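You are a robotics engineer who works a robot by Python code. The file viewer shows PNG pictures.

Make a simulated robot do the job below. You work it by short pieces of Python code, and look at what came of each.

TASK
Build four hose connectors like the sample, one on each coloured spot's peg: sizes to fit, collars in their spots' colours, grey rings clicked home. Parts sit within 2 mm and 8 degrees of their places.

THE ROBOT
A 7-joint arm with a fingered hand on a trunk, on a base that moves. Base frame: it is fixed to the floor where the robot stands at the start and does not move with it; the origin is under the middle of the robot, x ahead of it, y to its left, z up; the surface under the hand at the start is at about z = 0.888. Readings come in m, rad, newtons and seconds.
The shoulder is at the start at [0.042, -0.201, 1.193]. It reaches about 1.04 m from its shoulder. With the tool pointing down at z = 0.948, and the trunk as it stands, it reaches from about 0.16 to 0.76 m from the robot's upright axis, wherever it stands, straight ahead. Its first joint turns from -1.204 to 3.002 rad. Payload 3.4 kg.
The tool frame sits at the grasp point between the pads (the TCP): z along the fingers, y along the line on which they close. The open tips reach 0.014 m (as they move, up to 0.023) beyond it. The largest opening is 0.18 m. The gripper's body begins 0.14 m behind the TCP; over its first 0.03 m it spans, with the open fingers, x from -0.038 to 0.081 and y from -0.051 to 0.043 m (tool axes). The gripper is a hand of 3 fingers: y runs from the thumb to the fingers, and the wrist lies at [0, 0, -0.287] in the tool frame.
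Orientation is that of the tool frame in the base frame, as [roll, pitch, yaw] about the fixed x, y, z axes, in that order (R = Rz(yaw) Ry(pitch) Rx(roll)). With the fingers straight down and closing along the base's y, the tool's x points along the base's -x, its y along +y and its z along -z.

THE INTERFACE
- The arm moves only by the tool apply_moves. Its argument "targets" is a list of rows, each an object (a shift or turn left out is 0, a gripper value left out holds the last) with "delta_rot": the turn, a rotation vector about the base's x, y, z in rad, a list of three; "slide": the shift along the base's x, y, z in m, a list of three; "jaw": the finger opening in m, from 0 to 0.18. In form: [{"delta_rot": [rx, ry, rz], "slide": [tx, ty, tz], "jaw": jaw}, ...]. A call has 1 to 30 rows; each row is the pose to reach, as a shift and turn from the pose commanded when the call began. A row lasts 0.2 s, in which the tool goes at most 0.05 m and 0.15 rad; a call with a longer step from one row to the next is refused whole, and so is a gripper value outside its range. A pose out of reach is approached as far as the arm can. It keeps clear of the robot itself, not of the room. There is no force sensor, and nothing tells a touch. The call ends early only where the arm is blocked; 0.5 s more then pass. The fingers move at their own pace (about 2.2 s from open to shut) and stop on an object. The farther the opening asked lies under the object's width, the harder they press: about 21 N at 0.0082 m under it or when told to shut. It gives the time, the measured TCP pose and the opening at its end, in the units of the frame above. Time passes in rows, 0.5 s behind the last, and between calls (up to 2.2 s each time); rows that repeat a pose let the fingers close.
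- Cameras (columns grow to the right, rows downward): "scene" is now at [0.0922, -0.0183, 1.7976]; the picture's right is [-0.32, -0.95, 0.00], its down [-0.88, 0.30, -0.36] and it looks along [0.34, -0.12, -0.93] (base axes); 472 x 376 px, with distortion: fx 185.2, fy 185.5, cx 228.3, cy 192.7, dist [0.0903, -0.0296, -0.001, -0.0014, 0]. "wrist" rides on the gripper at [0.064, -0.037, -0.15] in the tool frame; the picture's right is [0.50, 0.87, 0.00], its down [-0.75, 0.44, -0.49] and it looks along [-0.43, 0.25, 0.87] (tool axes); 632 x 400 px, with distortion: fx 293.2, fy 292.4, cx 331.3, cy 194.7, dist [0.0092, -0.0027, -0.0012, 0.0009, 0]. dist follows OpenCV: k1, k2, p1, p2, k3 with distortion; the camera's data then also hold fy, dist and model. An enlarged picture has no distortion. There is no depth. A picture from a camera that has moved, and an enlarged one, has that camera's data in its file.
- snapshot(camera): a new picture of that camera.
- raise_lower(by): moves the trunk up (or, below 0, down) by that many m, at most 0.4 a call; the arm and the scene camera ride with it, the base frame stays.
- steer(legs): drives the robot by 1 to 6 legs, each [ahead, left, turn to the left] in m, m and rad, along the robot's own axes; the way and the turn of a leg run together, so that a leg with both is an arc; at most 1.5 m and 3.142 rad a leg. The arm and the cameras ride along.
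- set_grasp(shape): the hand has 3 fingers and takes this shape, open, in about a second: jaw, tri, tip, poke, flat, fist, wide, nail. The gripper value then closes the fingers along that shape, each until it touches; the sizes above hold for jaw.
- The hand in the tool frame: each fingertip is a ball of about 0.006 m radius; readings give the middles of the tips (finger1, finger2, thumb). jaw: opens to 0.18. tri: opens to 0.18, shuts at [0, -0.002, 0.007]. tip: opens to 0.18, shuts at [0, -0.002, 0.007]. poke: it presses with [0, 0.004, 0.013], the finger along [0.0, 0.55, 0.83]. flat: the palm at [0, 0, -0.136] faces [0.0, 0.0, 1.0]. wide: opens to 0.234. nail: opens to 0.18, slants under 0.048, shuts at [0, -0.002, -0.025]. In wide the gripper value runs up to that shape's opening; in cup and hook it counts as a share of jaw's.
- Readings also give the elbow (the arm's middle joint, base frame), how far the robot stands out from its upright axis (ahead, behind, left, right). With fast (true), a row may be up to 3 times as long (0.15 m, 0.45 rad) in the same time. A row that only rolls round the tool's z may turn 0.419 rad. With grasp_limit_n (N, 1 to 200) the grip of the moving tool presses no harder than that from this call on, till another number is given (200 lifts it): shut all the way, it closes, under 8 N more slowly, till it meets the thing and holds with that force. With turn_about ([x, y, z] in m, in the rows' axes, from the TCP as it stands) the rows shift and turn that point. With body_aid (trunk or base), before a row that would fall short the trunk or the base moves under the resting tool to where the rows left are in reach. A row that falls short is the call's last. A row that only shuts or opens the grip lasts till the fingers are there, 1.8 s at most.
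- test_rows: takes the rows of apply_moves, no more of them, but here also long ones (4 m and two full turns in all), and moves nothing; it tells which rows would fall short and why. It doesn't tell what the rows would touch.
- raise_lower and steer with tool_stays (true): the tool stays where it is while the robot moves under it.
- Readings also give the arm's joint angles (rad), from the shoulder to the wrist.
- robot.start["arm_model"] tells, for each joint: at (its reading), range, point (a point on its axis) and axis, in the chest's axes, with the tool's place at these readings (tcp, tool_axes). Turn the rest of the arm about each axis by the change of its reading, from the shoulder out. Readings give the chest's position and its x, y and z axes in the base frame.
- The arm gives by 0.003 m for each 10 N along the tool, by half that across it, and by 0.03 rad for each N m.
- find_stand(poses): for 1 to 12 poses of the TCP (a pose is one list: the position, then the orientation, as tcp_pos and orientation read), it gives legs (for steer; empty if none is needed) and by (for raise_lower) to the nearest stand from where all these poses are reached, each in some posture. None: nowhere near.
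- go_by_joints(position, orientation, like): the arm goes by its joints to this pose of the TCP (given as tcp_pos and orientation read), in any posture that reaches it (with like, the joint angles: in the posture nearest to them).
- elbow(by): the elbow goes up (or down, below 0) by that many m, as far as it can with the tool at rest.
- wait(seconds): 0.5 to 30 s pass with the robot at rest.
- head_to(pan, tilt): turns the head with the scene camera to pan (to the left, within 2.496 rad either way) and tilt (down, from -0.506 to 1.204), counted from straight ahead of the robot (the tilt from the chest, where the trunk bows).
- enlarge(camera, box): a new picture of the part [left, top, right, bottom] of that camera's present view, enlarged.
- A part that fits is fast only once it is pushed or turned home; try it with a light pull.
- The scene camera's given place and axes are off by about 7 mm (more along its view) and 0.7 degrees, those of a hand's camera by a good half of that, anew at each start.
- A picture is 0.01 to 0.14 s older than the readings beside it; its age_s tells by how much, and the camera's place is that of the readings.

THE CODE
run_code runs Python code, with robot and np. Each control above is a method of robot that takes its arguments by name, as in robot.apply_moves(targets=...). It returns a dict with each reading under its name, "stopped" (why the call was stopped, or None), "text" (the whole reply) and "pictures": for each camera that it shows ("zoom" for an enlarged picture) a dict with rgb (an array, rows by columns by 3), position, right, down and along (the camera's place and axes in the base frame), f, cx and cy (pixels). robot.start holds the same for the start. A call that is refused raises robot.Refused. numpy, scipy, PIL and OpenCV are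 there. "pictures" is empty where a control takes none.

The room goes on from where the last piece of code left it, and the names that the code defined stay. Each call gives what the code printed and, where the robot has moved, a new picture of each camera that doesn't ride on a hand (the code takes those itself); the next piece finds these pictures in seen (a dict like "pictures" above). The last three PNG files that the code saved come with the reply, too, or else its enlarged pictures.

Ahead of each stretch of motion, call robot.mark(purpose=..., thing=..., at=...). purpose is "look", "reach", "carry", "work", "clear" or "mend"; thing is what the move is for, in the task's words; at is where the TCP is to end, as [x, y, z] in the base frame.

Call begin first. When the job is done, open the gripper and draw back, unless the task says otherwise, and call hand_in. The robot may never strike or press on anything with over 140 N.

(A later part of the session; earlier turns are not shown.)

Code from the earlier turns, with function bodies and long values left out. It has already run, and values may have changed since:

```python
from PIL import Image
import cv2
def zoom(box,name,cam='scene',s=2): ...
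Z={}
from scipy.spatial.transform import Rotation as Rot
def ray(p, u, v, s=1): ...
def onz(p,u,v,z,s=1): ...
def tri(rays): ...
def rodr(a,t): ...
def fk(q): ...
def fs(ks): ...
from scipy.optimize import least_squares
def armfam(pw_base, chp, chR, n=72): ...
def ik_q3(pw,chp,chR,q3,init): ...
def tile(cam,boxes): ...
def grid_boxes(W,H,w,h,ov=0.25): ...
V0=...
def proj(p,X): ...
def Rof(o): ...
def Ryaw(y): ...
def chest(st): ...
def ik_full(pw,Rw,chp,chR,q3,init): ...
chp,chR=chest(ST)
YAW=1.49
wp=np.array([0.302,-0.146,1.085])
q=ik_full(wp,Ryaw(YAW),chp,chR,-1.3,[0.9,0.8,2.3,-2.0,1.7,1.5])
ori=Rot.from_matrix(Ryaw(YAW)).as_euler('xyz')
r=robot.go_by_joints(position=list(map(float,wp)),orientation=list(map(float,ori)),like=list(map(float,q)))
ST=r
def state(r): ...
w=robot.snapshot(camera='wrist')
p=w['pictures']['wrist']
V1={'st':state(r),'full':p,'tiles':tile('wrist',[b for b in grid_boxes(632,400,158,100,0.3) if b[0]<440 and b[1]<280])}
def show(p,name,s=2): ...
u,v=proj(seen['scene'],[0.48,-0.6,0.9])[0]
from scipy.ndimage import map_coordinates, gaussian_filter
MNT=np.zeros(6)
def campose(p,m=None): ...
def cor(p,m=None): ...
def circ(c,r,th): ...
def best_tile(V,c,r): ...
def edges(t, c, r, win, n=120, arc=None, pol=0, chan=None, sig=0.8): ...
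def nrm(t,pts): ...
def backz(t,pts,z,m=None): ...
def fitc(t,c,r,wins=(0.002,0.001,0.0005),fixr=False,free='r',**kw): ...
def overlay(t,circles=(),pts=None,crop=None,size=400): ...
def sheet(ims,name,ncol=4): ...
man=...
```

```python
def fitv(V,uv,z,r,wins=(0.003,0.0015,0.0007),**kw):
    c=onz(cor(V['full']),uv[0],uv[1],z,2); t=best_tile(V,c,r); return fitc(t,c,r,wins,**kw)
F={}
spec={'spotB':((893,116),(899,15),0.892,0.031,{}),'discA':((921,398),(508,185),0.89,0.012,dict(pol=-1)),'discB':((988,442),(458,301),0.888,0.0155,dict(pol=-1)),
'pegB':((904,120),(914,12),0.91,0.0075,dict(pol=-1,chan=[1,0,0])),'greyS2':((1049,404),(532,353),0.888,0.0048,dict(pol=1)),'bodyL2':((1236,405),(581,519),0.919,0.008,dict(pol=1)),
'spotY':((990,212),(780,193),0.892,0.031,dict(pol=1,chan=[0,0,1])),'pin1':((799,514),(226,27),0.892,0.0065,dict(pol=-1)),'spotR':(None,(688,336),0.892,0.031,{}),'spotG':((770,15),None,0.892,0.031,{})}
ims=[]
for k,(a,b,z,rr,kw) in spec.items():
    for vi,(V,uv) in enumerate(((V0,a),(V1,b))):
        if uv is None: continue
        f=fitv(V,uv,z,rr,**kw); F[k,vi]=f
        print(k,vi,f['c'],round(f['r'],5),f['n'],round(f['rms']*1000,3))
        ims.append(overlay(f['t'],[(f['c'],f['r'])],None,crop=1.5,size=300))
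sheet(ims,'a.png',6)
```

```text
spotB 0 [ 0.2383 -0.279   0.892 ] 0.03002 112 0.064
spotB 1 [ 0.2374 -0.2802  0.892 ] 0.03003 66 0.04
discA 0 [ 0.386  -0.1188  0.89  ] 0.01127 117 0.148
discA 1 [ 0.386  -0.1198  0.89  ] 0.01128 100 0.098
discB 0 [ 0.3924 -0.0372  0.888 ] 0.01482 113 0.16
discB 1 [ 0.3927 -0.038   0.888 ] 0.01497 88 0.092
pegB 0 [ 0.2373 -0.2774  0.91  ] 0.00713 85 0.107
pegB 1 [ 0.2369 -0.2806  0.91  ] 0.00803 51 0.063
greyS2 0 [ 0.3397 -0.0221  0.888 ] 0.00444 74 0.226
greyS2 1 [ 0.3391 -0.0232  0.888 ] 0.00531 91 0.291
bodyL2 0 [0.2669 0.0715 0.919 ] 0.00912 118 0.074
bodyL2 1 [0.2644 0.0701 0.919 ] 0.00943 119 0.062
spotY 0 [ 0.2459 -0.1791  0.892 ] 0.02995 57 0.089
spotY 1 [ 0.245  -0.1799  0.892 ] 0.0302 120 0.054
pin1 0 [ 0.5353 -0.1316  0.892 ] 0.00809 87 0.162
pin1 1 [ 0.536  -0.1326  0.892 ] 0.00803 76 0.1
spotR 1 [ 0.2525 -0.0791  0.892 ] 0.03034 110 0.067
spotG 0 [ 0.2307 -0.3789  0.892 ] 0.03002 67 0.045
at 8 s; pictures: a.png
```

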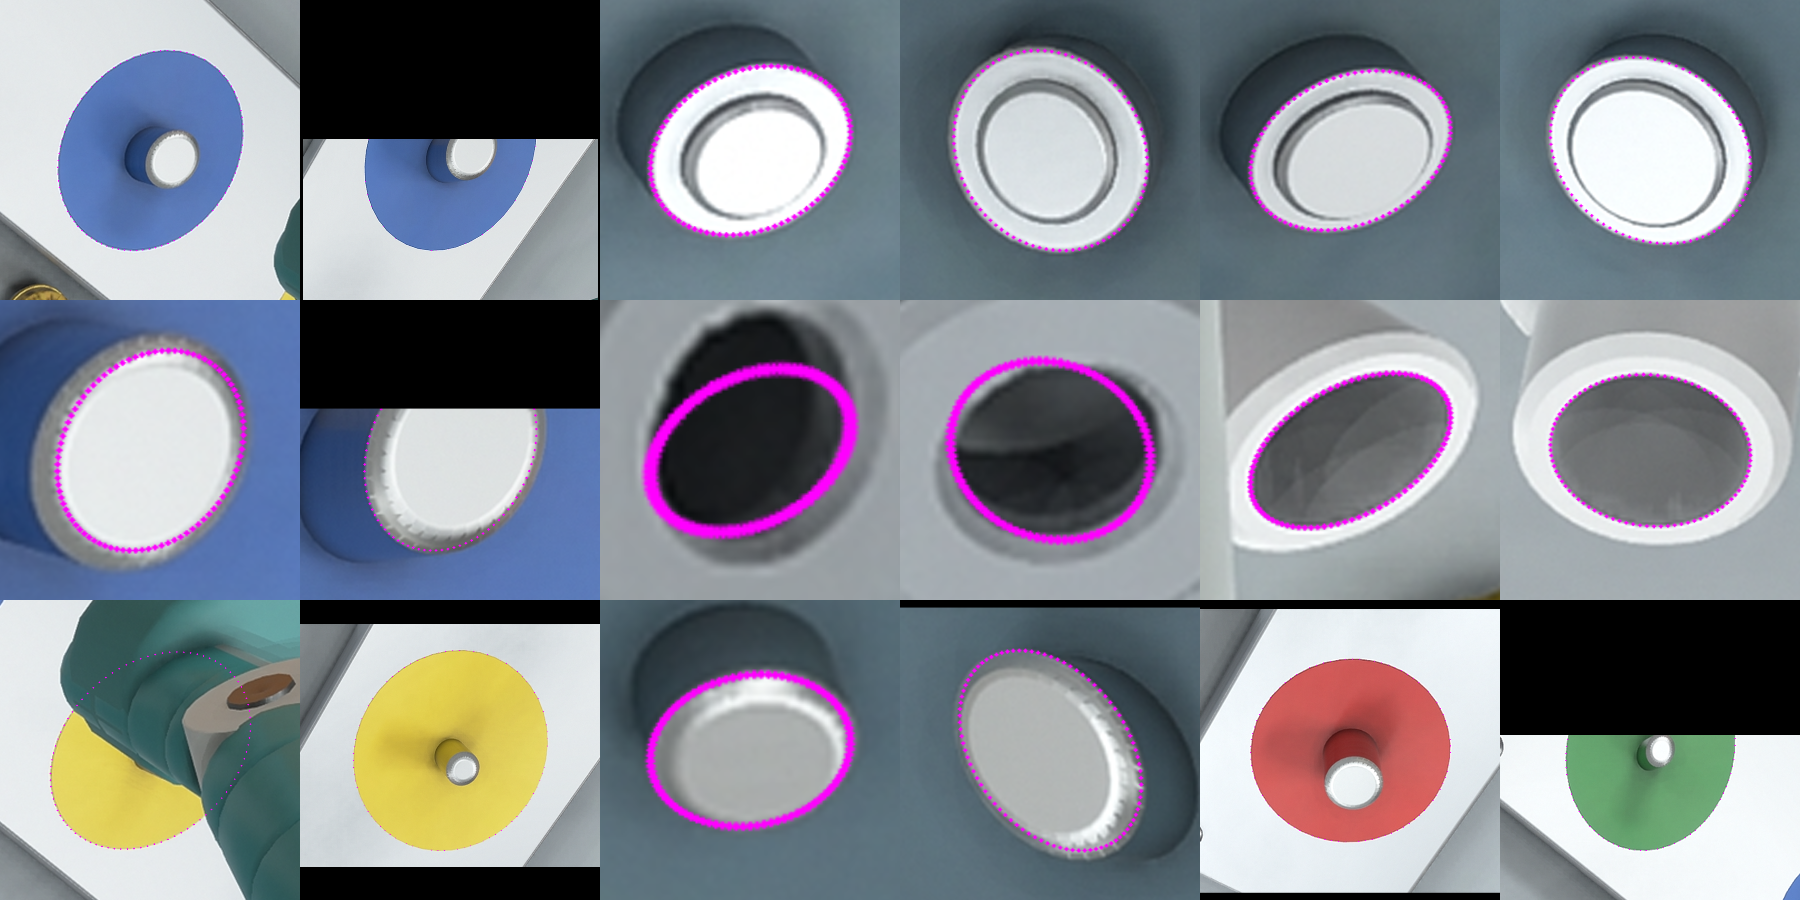

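```python
CMD=np.array([0.302,-0.146,1.085]); CR=Ryaw(YAW); JAW=0.18
def plan(wps,vmax=0.042,acc=0.014,rc=0.03,vend=None):
    # smooth path from CMD through wps (corners rounded), sampled per row
    P=[CMD.copy()]+[np.array(w,float) for w in wps]
    pts=[P[0]]
    for i in range(1,len(P)-1):
        a,b,c=P[i-1],P[i],P[i+1]; la=np.linalg.norm(b-a); lc=np.linalg.norm(c-b)
        if la<1e-6 or lc<1e-6: continue
        s=b+(a-b)*min(rc/la,0.5); e=b+(c-b)*min(rc/lc,0.5)
        for t in np.linspace(0,1,12): pts.append((1-t)**2*s+2*t*(1-t)*b+t*t*e)
    pts.append(P[-1]); pts=np.array(pts)
    d=np.r_[0,np.cumsum(np.linalg.norm(np.diff(pts,axis=0),axis=1))]; Lg=d[-1]
    if Lg<1e-7: return np.array([P[-1]])
    for n in range(1,200):
        st=np.array([min(vmax,acc*(i+0.7),acc*(n-1-i+0.5)) for i in range(n)])
        if st.sum()>=Lg: break
    s=np.cumsum(st*Lg/st.sum())
    return np.array([[np.interp(x,d,pts[:,k]) for k in range(3)] for x in s])
LOG=[]
def send(path,jaw=None,R=None,test=False,jaws=None,rfrac=1.0,**kw):
    global CMD,CR,JAW,ST
    path=np.atleast_2d(path); n=len(path)
    rv=np.zeros(3) if R is None else Rot.from_matrix(R@CR.T).as_rotvec()
    rows=[]
    for i,x in enumerate(path):
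        f=min(1,(i+1)/(n*rfrac)); f=f*f*(3-2*f) if n>3 else f
        row={'slide':[float(a) for a in x-CMD],'delta_rot':[float(a) for a in rv*f]}
        if jaws is not None:
            if jaws[i] is not None: row['jaw']=float(jaws[i])
        elif jaw is not None: row['jaw']=float(jaw)
        rows.append(row)
    if test: return robot.test_rows(targets=rows)['text'].split('\n')[0]
    r=robot.apply_moves(targets=rows,**kw)
    CMD=path[-1].copy()
    if R is not None: CR=R
    if jaw is not None: JAW=jaw
    ST=r; LOG.append((CMD.copy(),state(r)))
    eo=Rot.from_matrix(Rof(r['orientation'])@CR.T).as_rotvec()
    print('t',r['time_s'],'tcp',r['tcp_pos'],'err mm',np.round((np.array(r['tcp_pos'])-CMD)*1000,1),'rot',np.round(eo,3),'w',r['width'],'STOP '+str(r['stopped']) if r['stopped'] else '')
    return r
def go(wps,jaw=None,R=None,**kw):
    pk={k:kw.pop(k) for k in('vmax','acc','rc') if k in kw}
    path=plan(wps,**pk)
    if len(path)>2:
        t=send(path,jaw,R,test=True,rfrac=kw.get('rfrac',1.0))
        if 'every row is in reach' not in t: raise Exception(t)
    return send(path,jaw,R,**kw)
def view(items=(),name='w.png'):
    w=robot.snapshot(camera='wrist'); p=w['pictures']['wrist']
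    V={'st':state(ST),'full':p,'tiles':[],'cmd':CMD.copy()}
    for c,rad in items: addtile(V,c,rad)
    if name: show(p,name)
    return V
def addtile(V,c,rad):
    pc=cor(V['full']); c=np.array(c,float)
    u,v=proj(pc,c)[0]; dz=np.dot(c-pc['position'],pc['along'])
    if dz<0.02 or not(-20<u<652 and -20<v<420): return None
    h=max(67,2*rad*293/dz); h=min(h,400); w=min(h*632/400,632)
    l=np.clip(u-w/2,0,632-w); tp=np.clip(v-h/2,0,400-h)
    t=robot.enlarge(camera='wrist',box=[int(l),int(tp),int(l+w),int(tp+h)])['pictures']['zoom']; V['tiles'].append(t); return t
r=go([[0.268,0.055,1.02],[0.265,0.068,0.985]],jaw=0.055)
print(r['text'])
V2=view([([0.265,0.069,0.905],0.035),([0.265,0.069,0.92],0.018),([0.277,0.178,0.885],0.025),([0.40,0.122,0.888],0.02),([0.396,0.042,0.888],0.02)])
show(V2['tiles'][0],'a.png')
```

```text
t 10.0 tcp [0.2645, 0.0673, 0.9835] err mm [-0.5 -0.7 -1.5] rot [ 0.     0.001 -0.001] w 0.0544 
time_s: 10.0
tcp_pos: [0.2645, 0.0673, 0.9835]
orientation: [3.141, 0.0, -1.653]
width: 0.0544
shape: jaw
fingertips: [[0.028, 0.0173, 0.0068], [-0.029, 0.0158, 0.0068], [-0.0002, -0.0345, 0.0073]]
joint angles: [1.161, 0.284, -1.539, 2.082, -1.962, 1.682, 1.85]
elbow: [0.3691, -0.2789, 1.2458]
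joints allow a turn about the tool's z of: [1.222, -4.887]
trunk travel left (down, up): [-0.5, 0.042]
robot x, y, heading: [0.0011, 0.0014, -0.002]
stands out: [0.446, 0.259, 0.241, 0.336]
chest position: [0.0032, 0.0047, 1.3954]
chest axes: [[1.0, 0.0001, -0.0037], [-0.0001, 1.0, -0.0038], [0.0037, 0.0038, 1.0]]
head pan, tilt: [-0.33, 1.201]
at 10 s; pictures: scene, w.png, a.png
```

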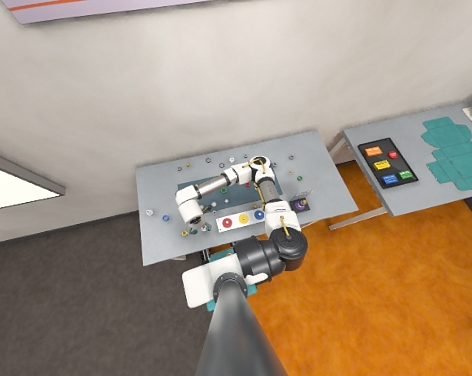

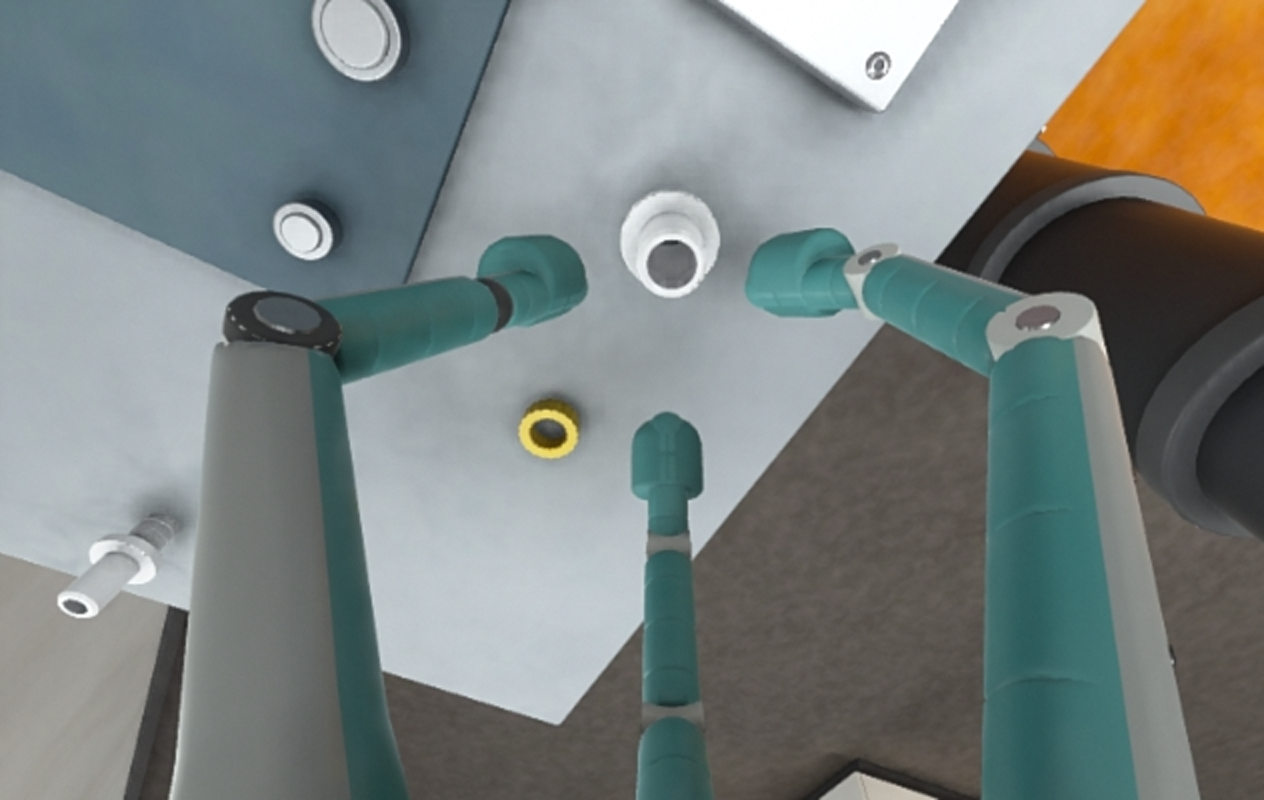

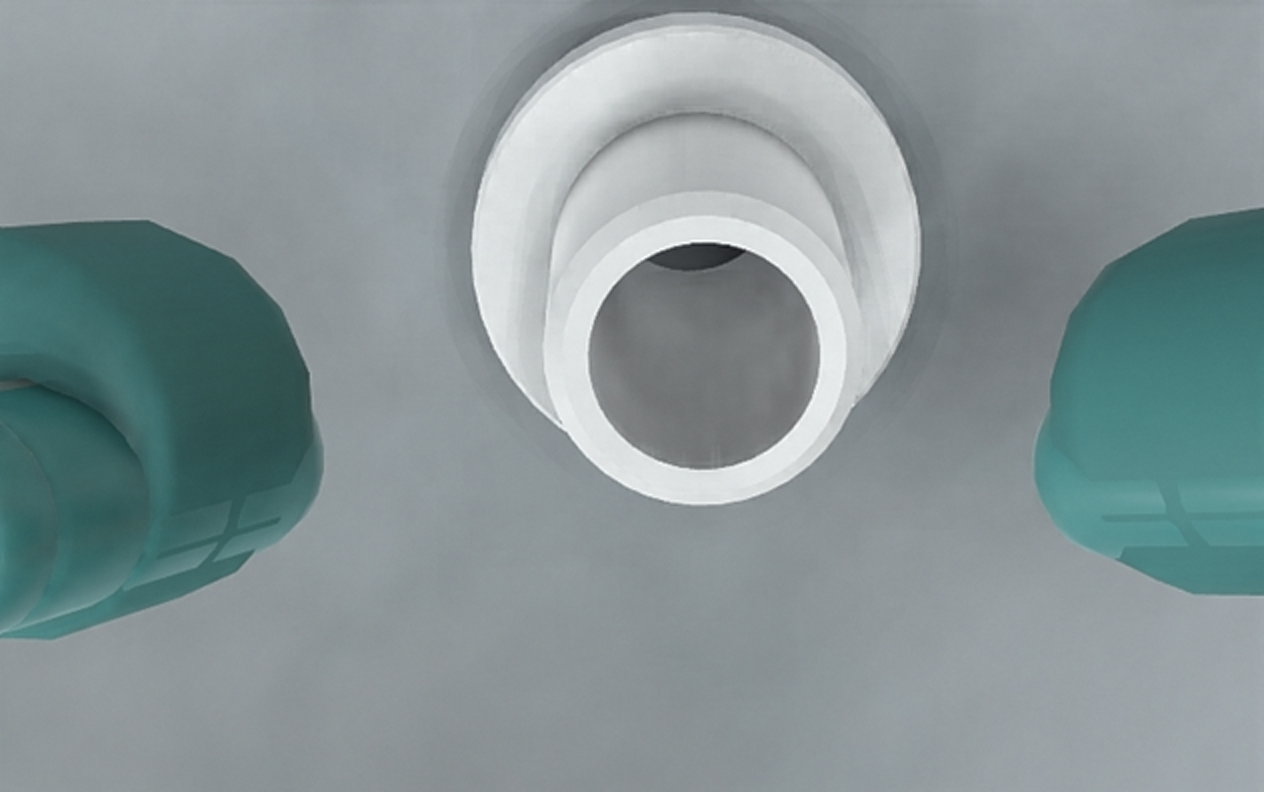

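```python
def toolpose(st): return np.array(st['tcp_pos']),Rof(st['orientation'])
def tips_w(st):
    t,R=toolpose(st); return t+np.array(st['fingertips'])@R.T
for x in tips_w(V2['st']): addtile(V2,x,0.015)
def sph(t,c,r):
    pc=cor(t); d=c-pc['position']; Lg=np.linalg.norm(d); d/=Lg
    a=np.cross(d,[1,0,0]);a/=np.linalg.norm(a);b=np.cross(d,a); th=np.linspace(0,2*np.pi,60)
    return proj(pc,c+r*(np.outer(np.cos(th),a)+np.outer(np.sin(th),b)))
def tipsheet(V,name):
    ims=[]
    for x in tips_w(V['st']):
        t=best_tile(V,x,0.008); ims.append(overlay(t,[(x,0.00001),(x,0.006)],sph(t,x,0.006),crop=3,size=520))
    return ims
sheet(tipsheet(V2,'')+tipsheet(V1,''),'a.png',3)
spec={'discC':(None,(417,398),(356,30),0.888,0.015,dict(pol=-1)),'discD':(None,(381,481),(303,231),0.888,0.0113,dict(pol=-1)),'bodyL2':(None,None,(672,264),0.921,0.009,dict(pol=1))}
ims=[]
for k,(a,b,c,z,rr,kw) in spec.items():
    for vi,(V,uv) in enumerate(((V0,a),(V1,b),(V2,c))):
        if uv is None: continue
        f=fitv(V,uv,z,rr,**kw); F[k,vi]=f
        print(k,vi,f['c'],round(f['r'],5),f['n'],round(f['rms']*1000,3))
        ims.append(overlay(f['t'],[(f['c'],f['r'])],None,crop=1.5,size=300))
sheet(ims,'b.png',5)
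```

```text
discC 1 [0.3993 0.0439 0.888 ] 0.01502 106 0.178
discC 2 [0.3975 0.0392 0.888 ] 0.01529 84 0.038
discD 1 [0.4059 0.126  0.888 ] 0.01148 100 0.165
discD 2 [0.404  0.1209 0.888 ] 0.01175 92 0.05
bodyL2 2 [0.2637 0.0587 0.921 ] 0.00949 120 0.027
at 10 s; pictures: a.png, b.png
```

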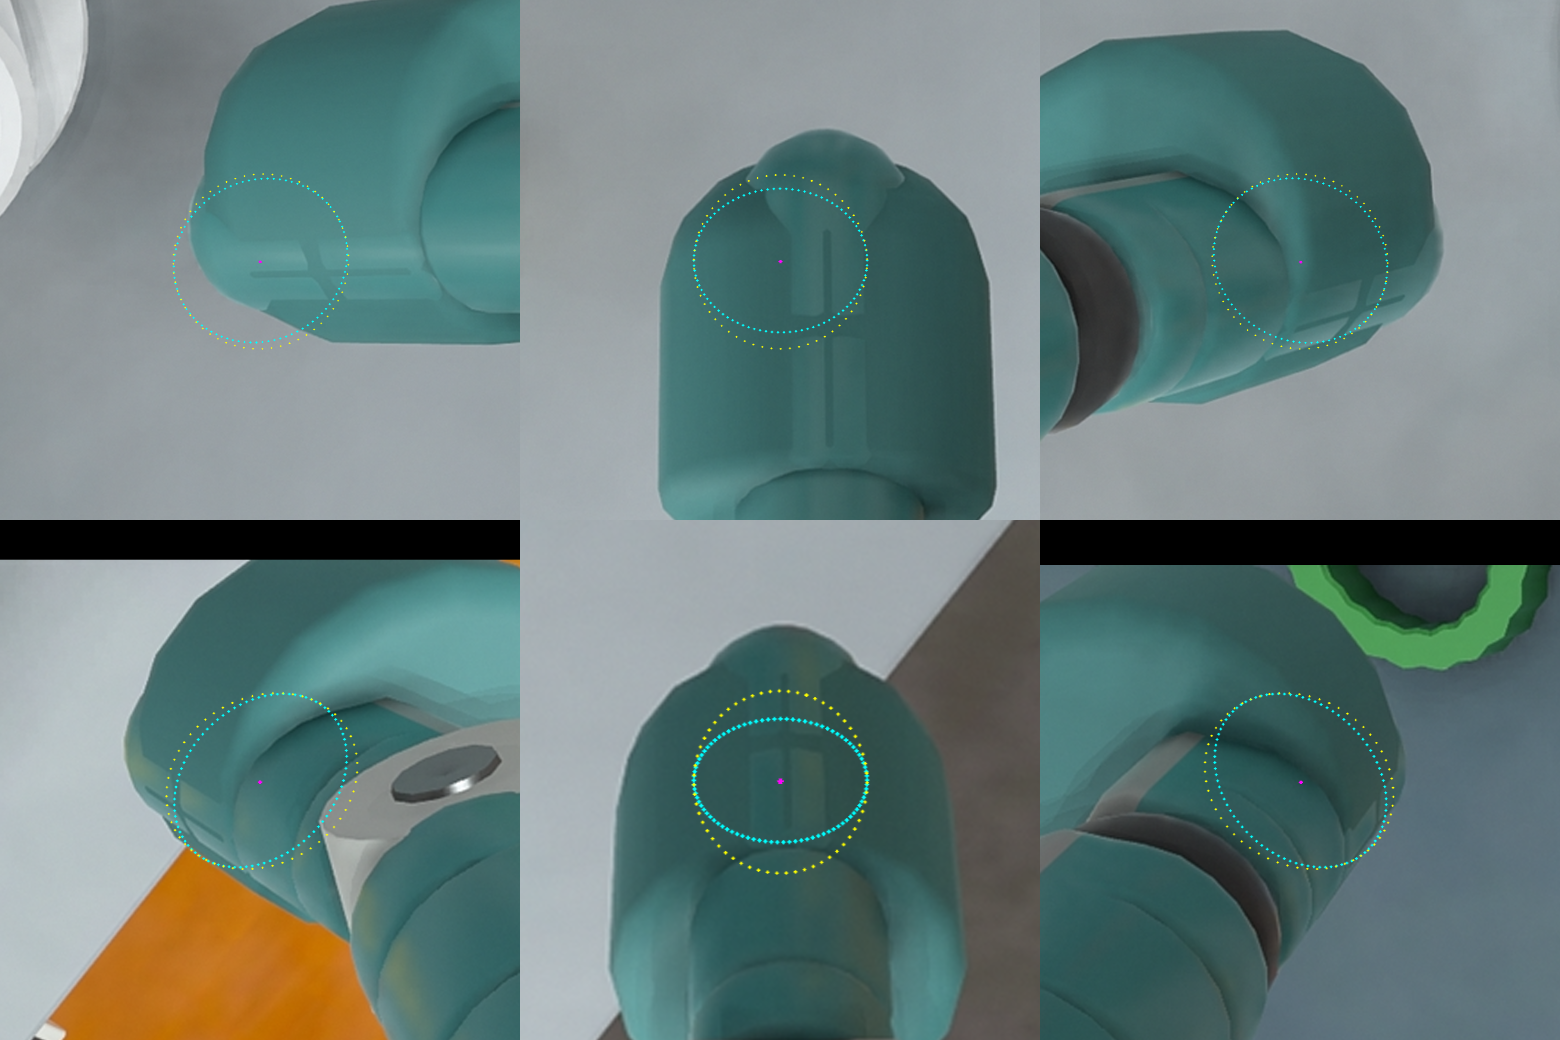

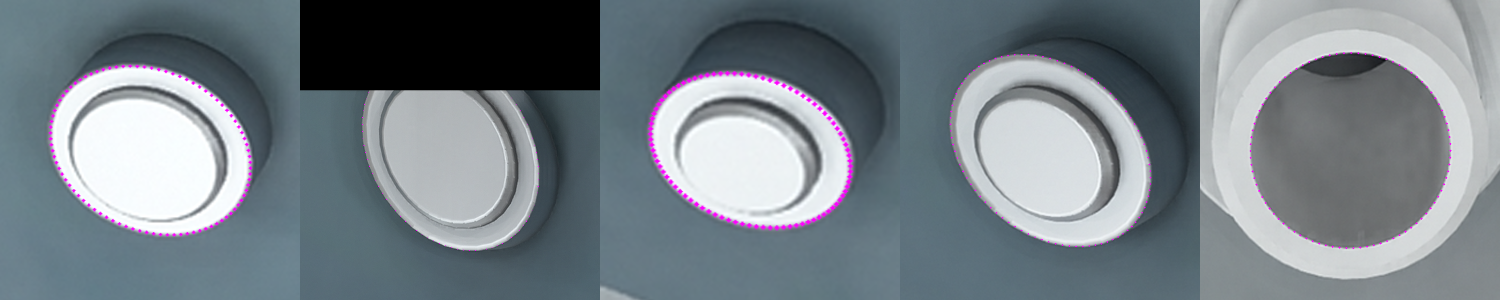

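```python
def sil_pts(V,x,shift_px_m,arc,n=25):
    # silhouette edge points of a tip ball; shift (right,down) in m; arc in image angle (deg, 0=right, 90=down)
    t=best_tile(V,x,0.008); pc=cor(t); c=x+shift_px_m[0]*pc['right']+shift_px_m[1]*pc['down']
    uv=sph(t,c,0.006); m=uv.mean(0); ang=np.degrees(np.arctan2(*(uv-m).T[::-1]))
    im=gaussian_filter(t['rgb'].astype(np.float32)@np.array([1,-0.5,-0.5],np.float32),0.8); out=[]
    o=np.argsort(ang); rad=np.linalg.norm(uv-m,axis=1)
    for a in np.linspace(arc[0],arc[1],n):
        rr=np.interp((a+180)%360-180,ang[o],rad[o],period=360); d=np.array([np.cos(np.radians(a)),np.sin(np.radians(a))])
        s=np.arange(0.75*rr,1.25*rr,0.25); pr=map_coordinates(im,[m[1]+d[1]*s,m[0]+d[0]*s],order=1)
        g=pr[8:]-pr[:-8]; out.append(m+d*s[4:-4][np.abs(g).argmax()])
    return t,np.array(out)
SIL=[];ims=[]
for vi,V,k,sh,arc in [(2,V2,0,(0.0012,-0.0025),(115,200)),(2,V2,1,(0.0033,-0.0031),(-150,-30)),(2,V2,2,(0.0038,-0.0016),(-15,55)),(1,V1,1,(0.0003,-0.0043),(-140,-40)),(1,V1,0,(-0.002,-0.002),(165,205))]:
    x=tips_w(V['st'])[k]; t,pp=sil_pts(V,x,sh,arc); SIL.append((vi,k,t,pp,x))
    ims.append(overlay(t,[(x,0.006)],pp,crop=3,size=400))
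sheet(ims,'a.png',5)
VIEWS=[V0,V1,V2]
def BA(F,SIL,names,wts,nv,verbose=True,sp=0.0004,so=0.0008):
    init={}
    for k in names:
        fs_=[f for (kk,vi),f in F.items() if kk==k]; init[k]=np.r_[fs_[-1]['c'],fs_[-1]['r']]
    x0=np.r_[MNT,np.zeros(6*nv),np.concatenate([init[k] for k in names]),np.zeros(3*len(SIL))]
    def unpack(x):
        return x[:6],x[6:6+6*nv].reshape(nv,6),{k:x[6+6*nv+4*i:10+6*nv+4*i] for i,k in enumerate(names)},x[6+6*nv+4*len(names):].reshape(-1,3)
    def res(x):
        m,dp,fe,ds=unpack(x); out=[m[:3]/0.004,m[3:]/0.007,(dp[:,:3]/sp).ravel(),(dp[:,3:]/so).ravel(),(ds/0.0005).ravel()]
        for (k,vi),f in F.items():
            if k not in fe: continue
            t=dict(f['t']);t['dpose']=dp[vi]; X=backz(t,f['pts'][::3],fe[k][2],m)
            out.append((np.hypot(X[:,0]-fe[k][0],X[:,1]-fe[k][1])-fe[k][3])/wts[k])
        for j,(vi,k,t,pp,xx) in enumerate(SIL):
            o,R=campose({a:b for a,b in t.items() if a!='dpose'},m); d=nrm(t,pp)@R.T; d/=np.linalg.norm(d,axis=1)[:,None]
            out.append((np.linalg.norm(np.cross(xx+ds[j]-o,d),axis=1)-0.006)/0.0003)
        sp_=[k for k in('spotR','spotY','spotB','spotG') if k in fe]
        out.append([(fe[k][2]-fe[sp_[0]][2])/0.00003 for k in sp_[1:]]); out.append([(fe[k][3]-fe[sp_[0]][3])/0.00003 for k in sp_[1:]])
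        if len(sp_)==4:
            A=np.array([fe[k][:2] for k in sp_]); out.append(np.diff(A,2,axis=0).ravel()/0.00002); out.append([(np.linalg.norm(A[0]-A[3])-0.3)/0.0002])
        return np.concatenate([np.ravel(o) for o in out])
    s=least_squares(res,x0,x_scale=1e-3,loss='soft_l1',f_scale=2.)
    m,dp,fe,ds=unpack(s.x); cov=np.linalg.pinv(s.jac.T@s.jac); sd=np.sqrt(np.diag(cov))
    if verbose:
        print('cost',s.cost,len(s.fun));print('mount',m*1000,'+-',sd[:6]*1000);print('dposes',dp*1000,sep='\n')
        for k in names: print(k,np.round(fe[k],5))
        print('tips',ds*1000)
    return m,dp,fe
names=['spotR','spotY','spotB','spotG','bodyL2','discA','discB','discC','discD']
wts={k:0.0002 for k in names[:5]}; wts.update({k:0.0008 for k in names[5:]})
m,dp,fe=BA(F,SIL,names,wts,3)
```

```text
cost 70.75543235710416 744
mount [-2.9603  4.5064 -3.8229  5.9926  7.2274  1.3514] +- [0.3443 0.3962 0.8859 1.3352 1.3615 2.0691]
dposes
[[ 0.1279 -0.0742  0.4355  0.0045 -0.0085 -0.8946]
 [-0.563   0.1368 -0.3821  0.0876  0.4514  1.2361]
 [ 0.3677 -0.0611 -0.0377 -0.0358 -0.4555 -0.0425]]
spotR [ 0.2527 -0.0804  0.9     0.03  ]
spotY [ 0.2454 -0.1801  0.9     0.03  ]
spotB [ 0.238  -0.2799  0.9     0.03  ]
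spotG [ 0.2307 -0.3796  0.9     0.03  ]
bodyL2 [0.2668 0.0568 0.9376 0.0089]
discA [ 0.385  -0.1202  0.8975  0.0112]
discB [ 0.3908 -0.0403  0.8973  0.0147]
discC [0.397  0.0399 0.8971 0.0148]
discD [0.4029 0.1197 0.8971 0.0114]
tips [[-0.089   0.1578  0.0765]
 [-1.5195 -0.3489  0.116 ]
 [-1.9838  0.5746  0.2355]
 [ 1.263   0.2835 -0.0791]
 [ 2.7484 -0.3597 -0.4576]]
at 10 s; pictures: a.png
```

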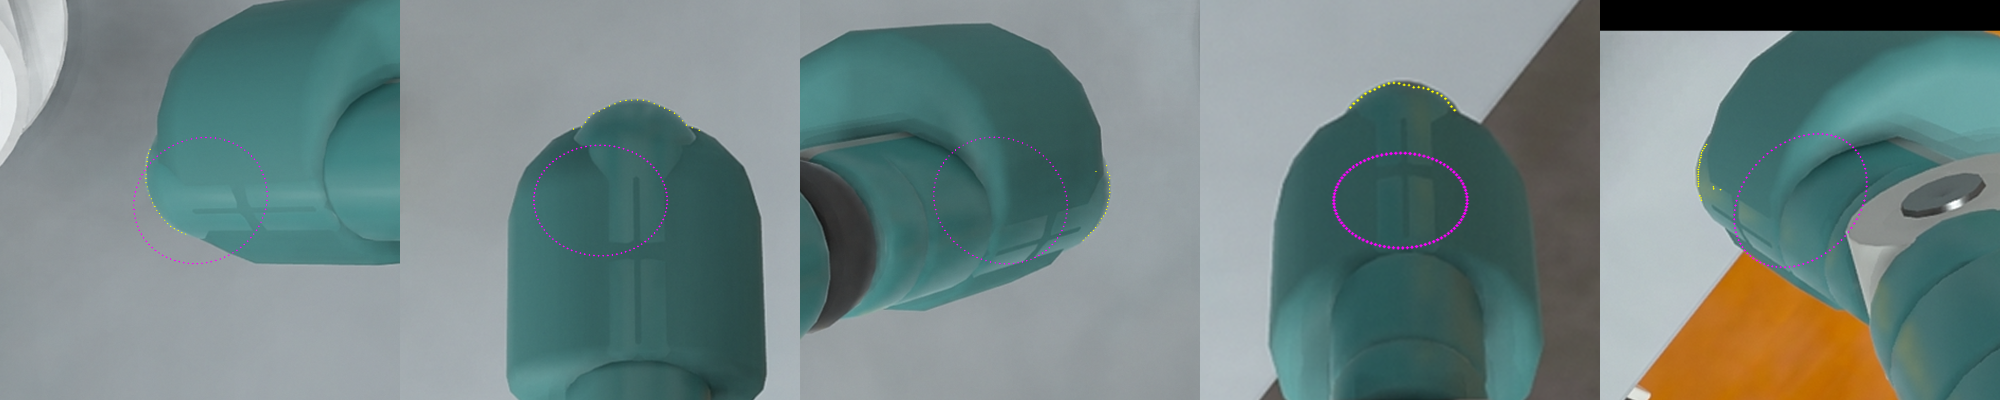

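```python
sT=0.4905; cT=np.sqrt(1-sT**2); c3=np.sqrt(3)/2
RM=np.c_[[0.5,c3,0],[-c3*cT,0.5*cT,-sT],[-c3*sT,0.5*sT,cT]]; TM=np.array([0.0641,-0.037,-0.15])
def tool_from_cam(p):
    R=np.c_[p['right'],p['down'],p['along']];U,_,Vt=np.linalg.svd(R);R=U@Vt
    Rt=R@RM.T; return np.array(p['position'])-Rt@TM,Rt
for V in VIEWS:
    t,R=tool_from_cam(V['full']); print(t,V['st']['tcp_pos'],Rot.from_matrix(R).as_euler('xyz'),V['st']['orientation'],V.get('cmd'))
    chp,chR=chest(V['st']); pf,Rf,_,_=fk(np.array(V['st']['joint angles'])); print('   fk',chR@pf+chp)
    print('   tiles',np.ptp([tt['position'] for tt in V['tiles']],axis=0))
def tips_v(V):
    t,R=tool_from_cam(V['full']); return t+np.array(V['st']['fingertips'])@R.T
SIL=[(vi,k,t,pp,tips_v(VIEWS[vi])[k]) for vi,k,t,pp,x in SIL]
m,dp,fe=BA(F,SIL[:4],names,wts,3)
```

```text
[ 0.3469 -0.3848  1.1524] [0.3469, -0.3872, 1.1529] [ 3.1405  0.     -3.1408] [-3.14, 0.0, -3.141] None
   fk [ 0.3447 -0.3869  1.1527]
   tiles [0. 0. 0.]
[ 0.3021 -0.1462  1.0854] [0.3006, -0.1457, 1.0858] [ 3.1414  0.0001 -1.6547] [3.141, 0.0, -1.653] None
   fk [ 0.3011 -0.1473  1.0842]
   tiles [0. 0. 0.]
[0.2636 0.0668 0.9839] [0.2645, 0.0673, 0.9835] [ 3.14    0.0003 -1.6541] [3.141, 0.0, -1.653] [0.265 0.068 0.985]
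   fk [0.2635 0.0664 0.9855]
   tiles [0. 0. 0.]
cost 38.46587699089306 716
mount [-2.9809  3.8904 -2.8528  5.7942  7.1334  1.1507] +- [0.3248 0.3969 1.0143 1.3378 1.2996 1.8798]
dposes
[[ 0.1481 -0.05    0.4485  0.0582 -0.0266 -0.9025]
 [-0.5693  0.1053 -0.3905 -0.0034  0.4584  1.1958]
 [ 0.3468 -0.0547 -0.0403 -0.0333 -0.4396 -0.0407]]
spotR [ 0.2527 -0.0804  0.8988  0.03  ]
spotY [ 0.2454 -0.1802  0.8988  0.03  ]
spotB [ 0.2381 -0.2799  0.8988  0.03  ]
spotG [ 0.2308 -0.3796  0.8988  0.03  ]
bodyL2 [0.2668 0.0568 0.9364 0.0089]
discA [ 0.385  -0.1202  0.8965  0.0112]
discB [ 0.3909 -0.0403  0.8962  0.0147]
discC [0.3971 0.0399 0.8959 0.0148]
discD [0.403  0.1198 0.896  0.0114]
tips [[ 1.2065  0.2773 -0.1515]
 [-0.31   -0.585  -0.1312]
 [-1.      0.5348  0.216 ]
 [ 0.0744  0.0218  0.0061]]
at 10 s; pictures: none, as the robot has not moved
```

```python
MNT=m.copy()
for V,d in zip(VIEWS,dp):
    for t in V['tiles']+[V['full']]: t['dpose']=d
def fit_axis(t,xy,z,r,wins=(0.002,0.001,0.0005),**kw):
    # circle on a known vertical axis: solve z and r
    for w in wins:
        pts,st=edges(t,np.r_[xy,z],r,w,**kw)
        def f(x):
            X=backz(t,pts,x[0]); return np.hypot(X[:,0]-xy[0],X[:,1]-xy[1])-x[1]
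        s=least_squares(f,[z,r],loss='cauchy',f_scale=w/6,x_scale=1e-3); z,r=s.x
    return z,r,float(np.median(np.abs(s.fun)))
b=fe['bodyL2']; ims=[]
t=V1['tiles'][-2]
fl=fit_axis(t,b[:2],0.912,0.019,pol=-1); print('flange top',fl)
tu=fit_axis(t,b[:2],0.935,0.0125,wins=(0.001,0.0005)); print('tube top',tu)
t2=V2['tiles'][0]
print('flange top',fit_axis(t2,b[:2],fl[0],fl[1],wins=(0.0007,0.0004)),'tube',fit_axis(t2,b[:2],tu[0],tu[1],wins=(0.0007,0.0004)))
C=[(b[:3],b[3]),(np.r_[b[:2],fl[0]],fl[1]),(np.r_[b[:2],tu[0]],tu[1]),(np.r_[b[:2],fl[0]],tu[1]),(np.r_[b[:2],fl[0]-0.004],fl[1]),(np.r_[b[:2],0.887],0.012)]
ims=[overlay(t,C,crop=1.2,size=700),overlay(t2,C,crop=1.2,size=700)]
t=V1['tiles'][-4]; s_=fe['spotR']
pg=fit_axis(t,s_[:2],0.917,0.0082,pol=-1,chan=[0,1,1]); print('peg',pg)
ims.append(overlay(t,[(s_[:3],pg[1]),(np.r_[s_[:2],pg[0]],pg[1])],crop=1.6,size=700))
sheet(ims,'a.png',3)
```

```text
flange top (np.float64(0.9073329694229341), np.float64(0.019532760641921425), 5.543335313801939e-05)
tube top (np.float64(0.9349443779572147), np.float64(0.012523569164787833), 1.8346667064138983e-05)
flange top (np.float64(0.9072710613135588), np.float64(0.019527869149575428), 5.3877583911586535e-05) tube (np.float64(0.9349336664427143), np.float64(0.01249576139687811), 3.33651053809475e-05)
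peg (np.float64(0.9177288318578095), np.float64(0.007842655252983798), 0.0001581760820204385)
at 10 s; pictures: none, as the robot has not moved
```

View /workdir/runs/start0/a.png

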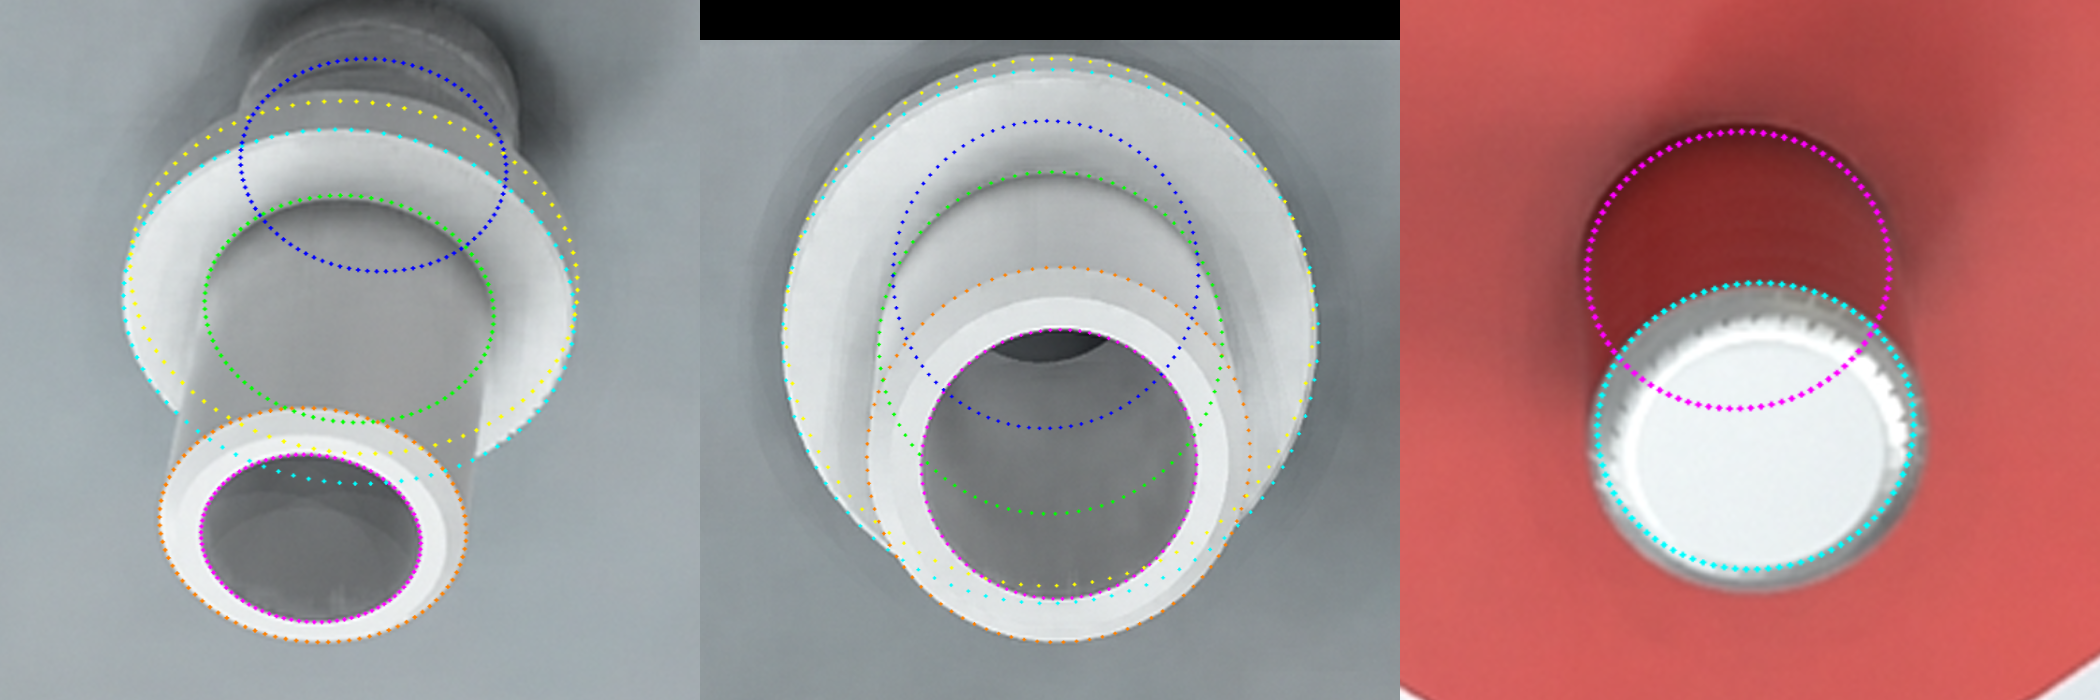

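```python
t=V1['tiles'][-2]; ims=[]
ims.append(overlay(t,[(np.r_[b[:2],z],0.0122) for z in (0.874,0.878,0.882)]+[(np.r_[b[:2],0.9017],0.0195)],crop=1.1,size=650))
# yellow collar in V1 and V2
ff=[]
for V,uv in ((V1,(523,573)),(V2,(548,431))):
    f=fitv(V,uv,0.89,0.0152,wins=(0.002,0.001),pol=-1,chan=[1,1,0]); ff.append(f); print(f['c'],f['r'])
X,e=tri([(campose(f['t'])[0],(f['c']-campose(f['t'])[0])/np.linalg.norm(f['c']-campose(f['t'])[0])) for f in ff]); print('yellow top',X,e)
f=fitc(ff[1]['t'],X,0.0155,wins=(0.001,0.0005),pol=-1,chan=[1,1,0]); print(f['c'],f['r'])
ims.append(overlay(f['t'],[(f['c'],f['r']),(f['c']-[0,0,0.012],f['r']),(f['c'],0.0093)],crop=1.2,size=650))
# board corner and mat corner
def cr(V,uv): return ray(cor(V['full']),uv[0],uv[1],2)
print('board corner',tri([cr(V1,(696,431)),cr(V2,(882,112))]))
print('mat corner',tri([cr(V0,(969,641)),cr(V1,(102,407))]))
print('table corner',tri([cr(V1,(535,747)),cr(V2,(559,724))]))
d=fe['discD']; t=F['discD',2]['t']
ims.append(overlay(t,[(d[:3],0.0115),(d[:3]-[0,0,0.012],0.0115),(d[:3]-[0,0,0.016],0.0115)],crop=1.2,size=650))
sheet(ims,'b.png',3)
```

```text
[0.2794 0.1699 0.89  ] 0.014986890262142871
[0.2779 0.1749 0.89  ] 0.014630986382065295
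yellow top [0.2771 0.1839 0.877 ] [0.0002245974062269482, 0.0002245974062270406]
[0.277  0.1839 0.877 ] 0.015411378448705628
board corner (array([ 0.2154, -0.0184,  0.8955]), [0.00028351697590284827, 0.00028351697590281455])
mat corner (array([0.6   , 0.1533, 0.8767]), [0.0008519542113619289, 0.000851954211361892])
table corner (array([0.1824, 0.4222, 0.878 ]), [0.0004201983792012085, 0.00042019837920113527])
at 10 s; pictures: b.png
```

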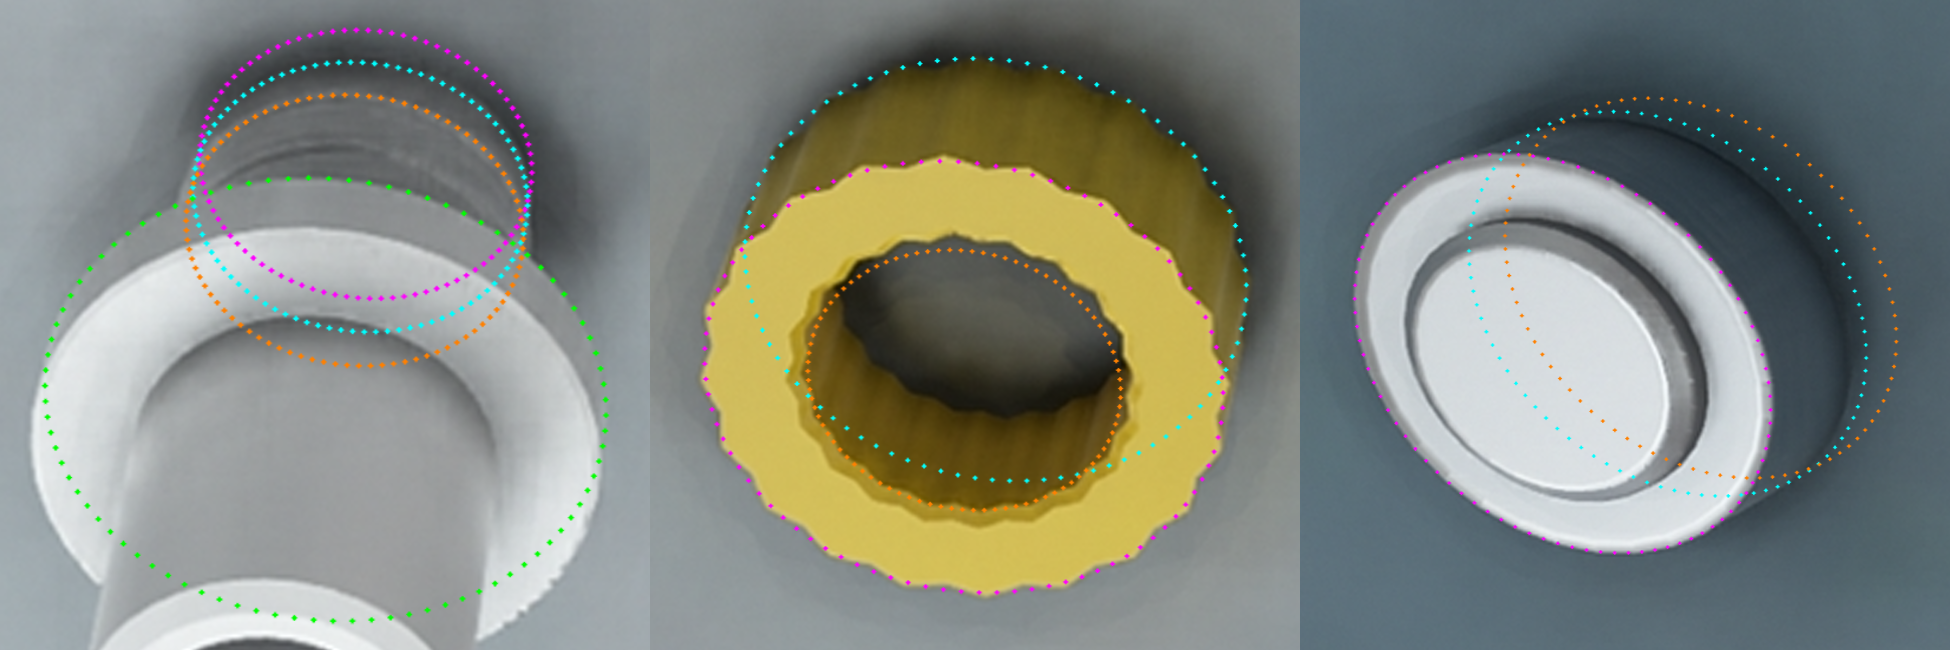

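```python
ims=[]
f2=fitc(ff[1]['t'],ff[1]['c'],0.0147,wins=(0.001,0.0005),pol=-1,chan=[1,1,0])
o2=campose(f2['t'])[0]
t1=ff[0]['t']
cs=[(o2+(f2['c']-o2)*(z-o2[2])/(0.89-o2[2]),f2['r']*(z-o2[2])/(0.89-o2[2])) for z in (0.886,0.890,0.895)]
ims.append(overlay(t1,cs,crop=1.3,size=650))
t2=V2['tiles'][0]
ims.append(overlay(t2,[(np.r_[b[:2],z],0.0089) for z in (0.876,0.880,0.884)]+[(b[:3],b[3])],crop=1.2,size=650))
t=V1['tiles'][-4]; pc=cor(t)
c_=onz(pc,40,655,0.8985,2); print(c_)
ims.append(overlay(t,[(np.r_[c_[:2],z],0.0001) for z in (0.8985,0.888,0.883,0.878)],crop=3,size=650))
sheet(ims,'c.png',3)
```

```text
[ 0.2983 -0.025   0.8985]
at 10 s; pictures: c.png
```

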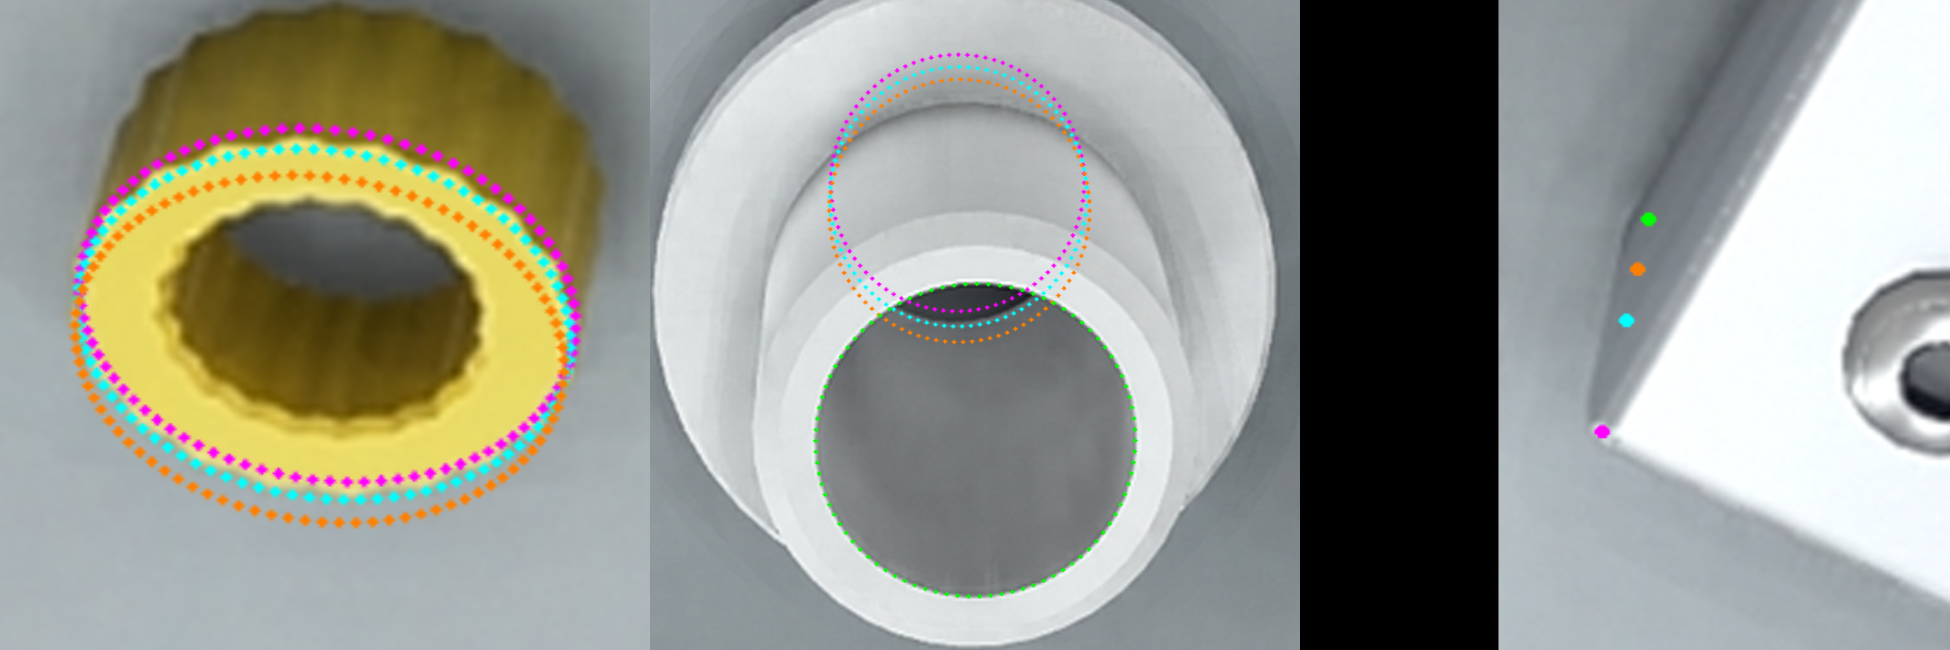

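```python
ZT=0.878
def ttool(V):
    t,R=tool_from_cam(V['full'])
    if 'dpose' in V['full']:
        d=V['full']['dpose']; t=t+d[:3]; R=Rot.from_rotvec(d[3:]).as_matrix()@R
    return t,R
t,R=ttool(V2); d=np.r_[b[:2],0.926]-t; print(d)
tgt=CMD+d
robot.mark(purpose='reach',thing='large hose connector body',at=[float(x) for x in tgt])
r=go([[tgt[0],tgt[1],0.96],tgt],jaw=0.042,vmax=0.02,acc=0.008)
print(r['fingertips'])
V3=view([(np.r_[b[:2],0.925],0.028)],name=None)
for x in tips_v(V3): addtile(V3,x,0.012)
f=fitc(V3['tiles'][0],b[:3],b[3],wins=(0.002,0.001,0.0005),free='z',pol=1); 
t,R=ttool(V3); print('tool',t,'bore',f['c'],f['rms'],'rel',f['c']-t,'tips',tips_v(V3)-t)
show(V3['tiles'][0],'a.png')
```

```text
[ 0.0028 -0.01   -0.0578]
t 11.6 tcp [0.2676, 0.0599, 0.9282] err mm [-0.2  1.9  1. ] rot [ 0.     0.001 -0.001] w 0.0417 
[[0.0241, 0.014, 0.0071], [-0.0239, 0.0137, 0.0062], [-0.0003, -0.0267, 0.0069]]
tool [0.2667 0.0608 0.9273] bore [0.2668 0.0588 0.9373] 2.809240765944539e-05 rel [ 0.0001 -0.002   0.01  ] tips [[-0.0159 -0.0229 -0.0071]
 [-0.0118  0.0249 -0.0061]
 [ 0.0266 -0.0018 -0.007 ]]
at 12 s; pictures: scene, a.png
```

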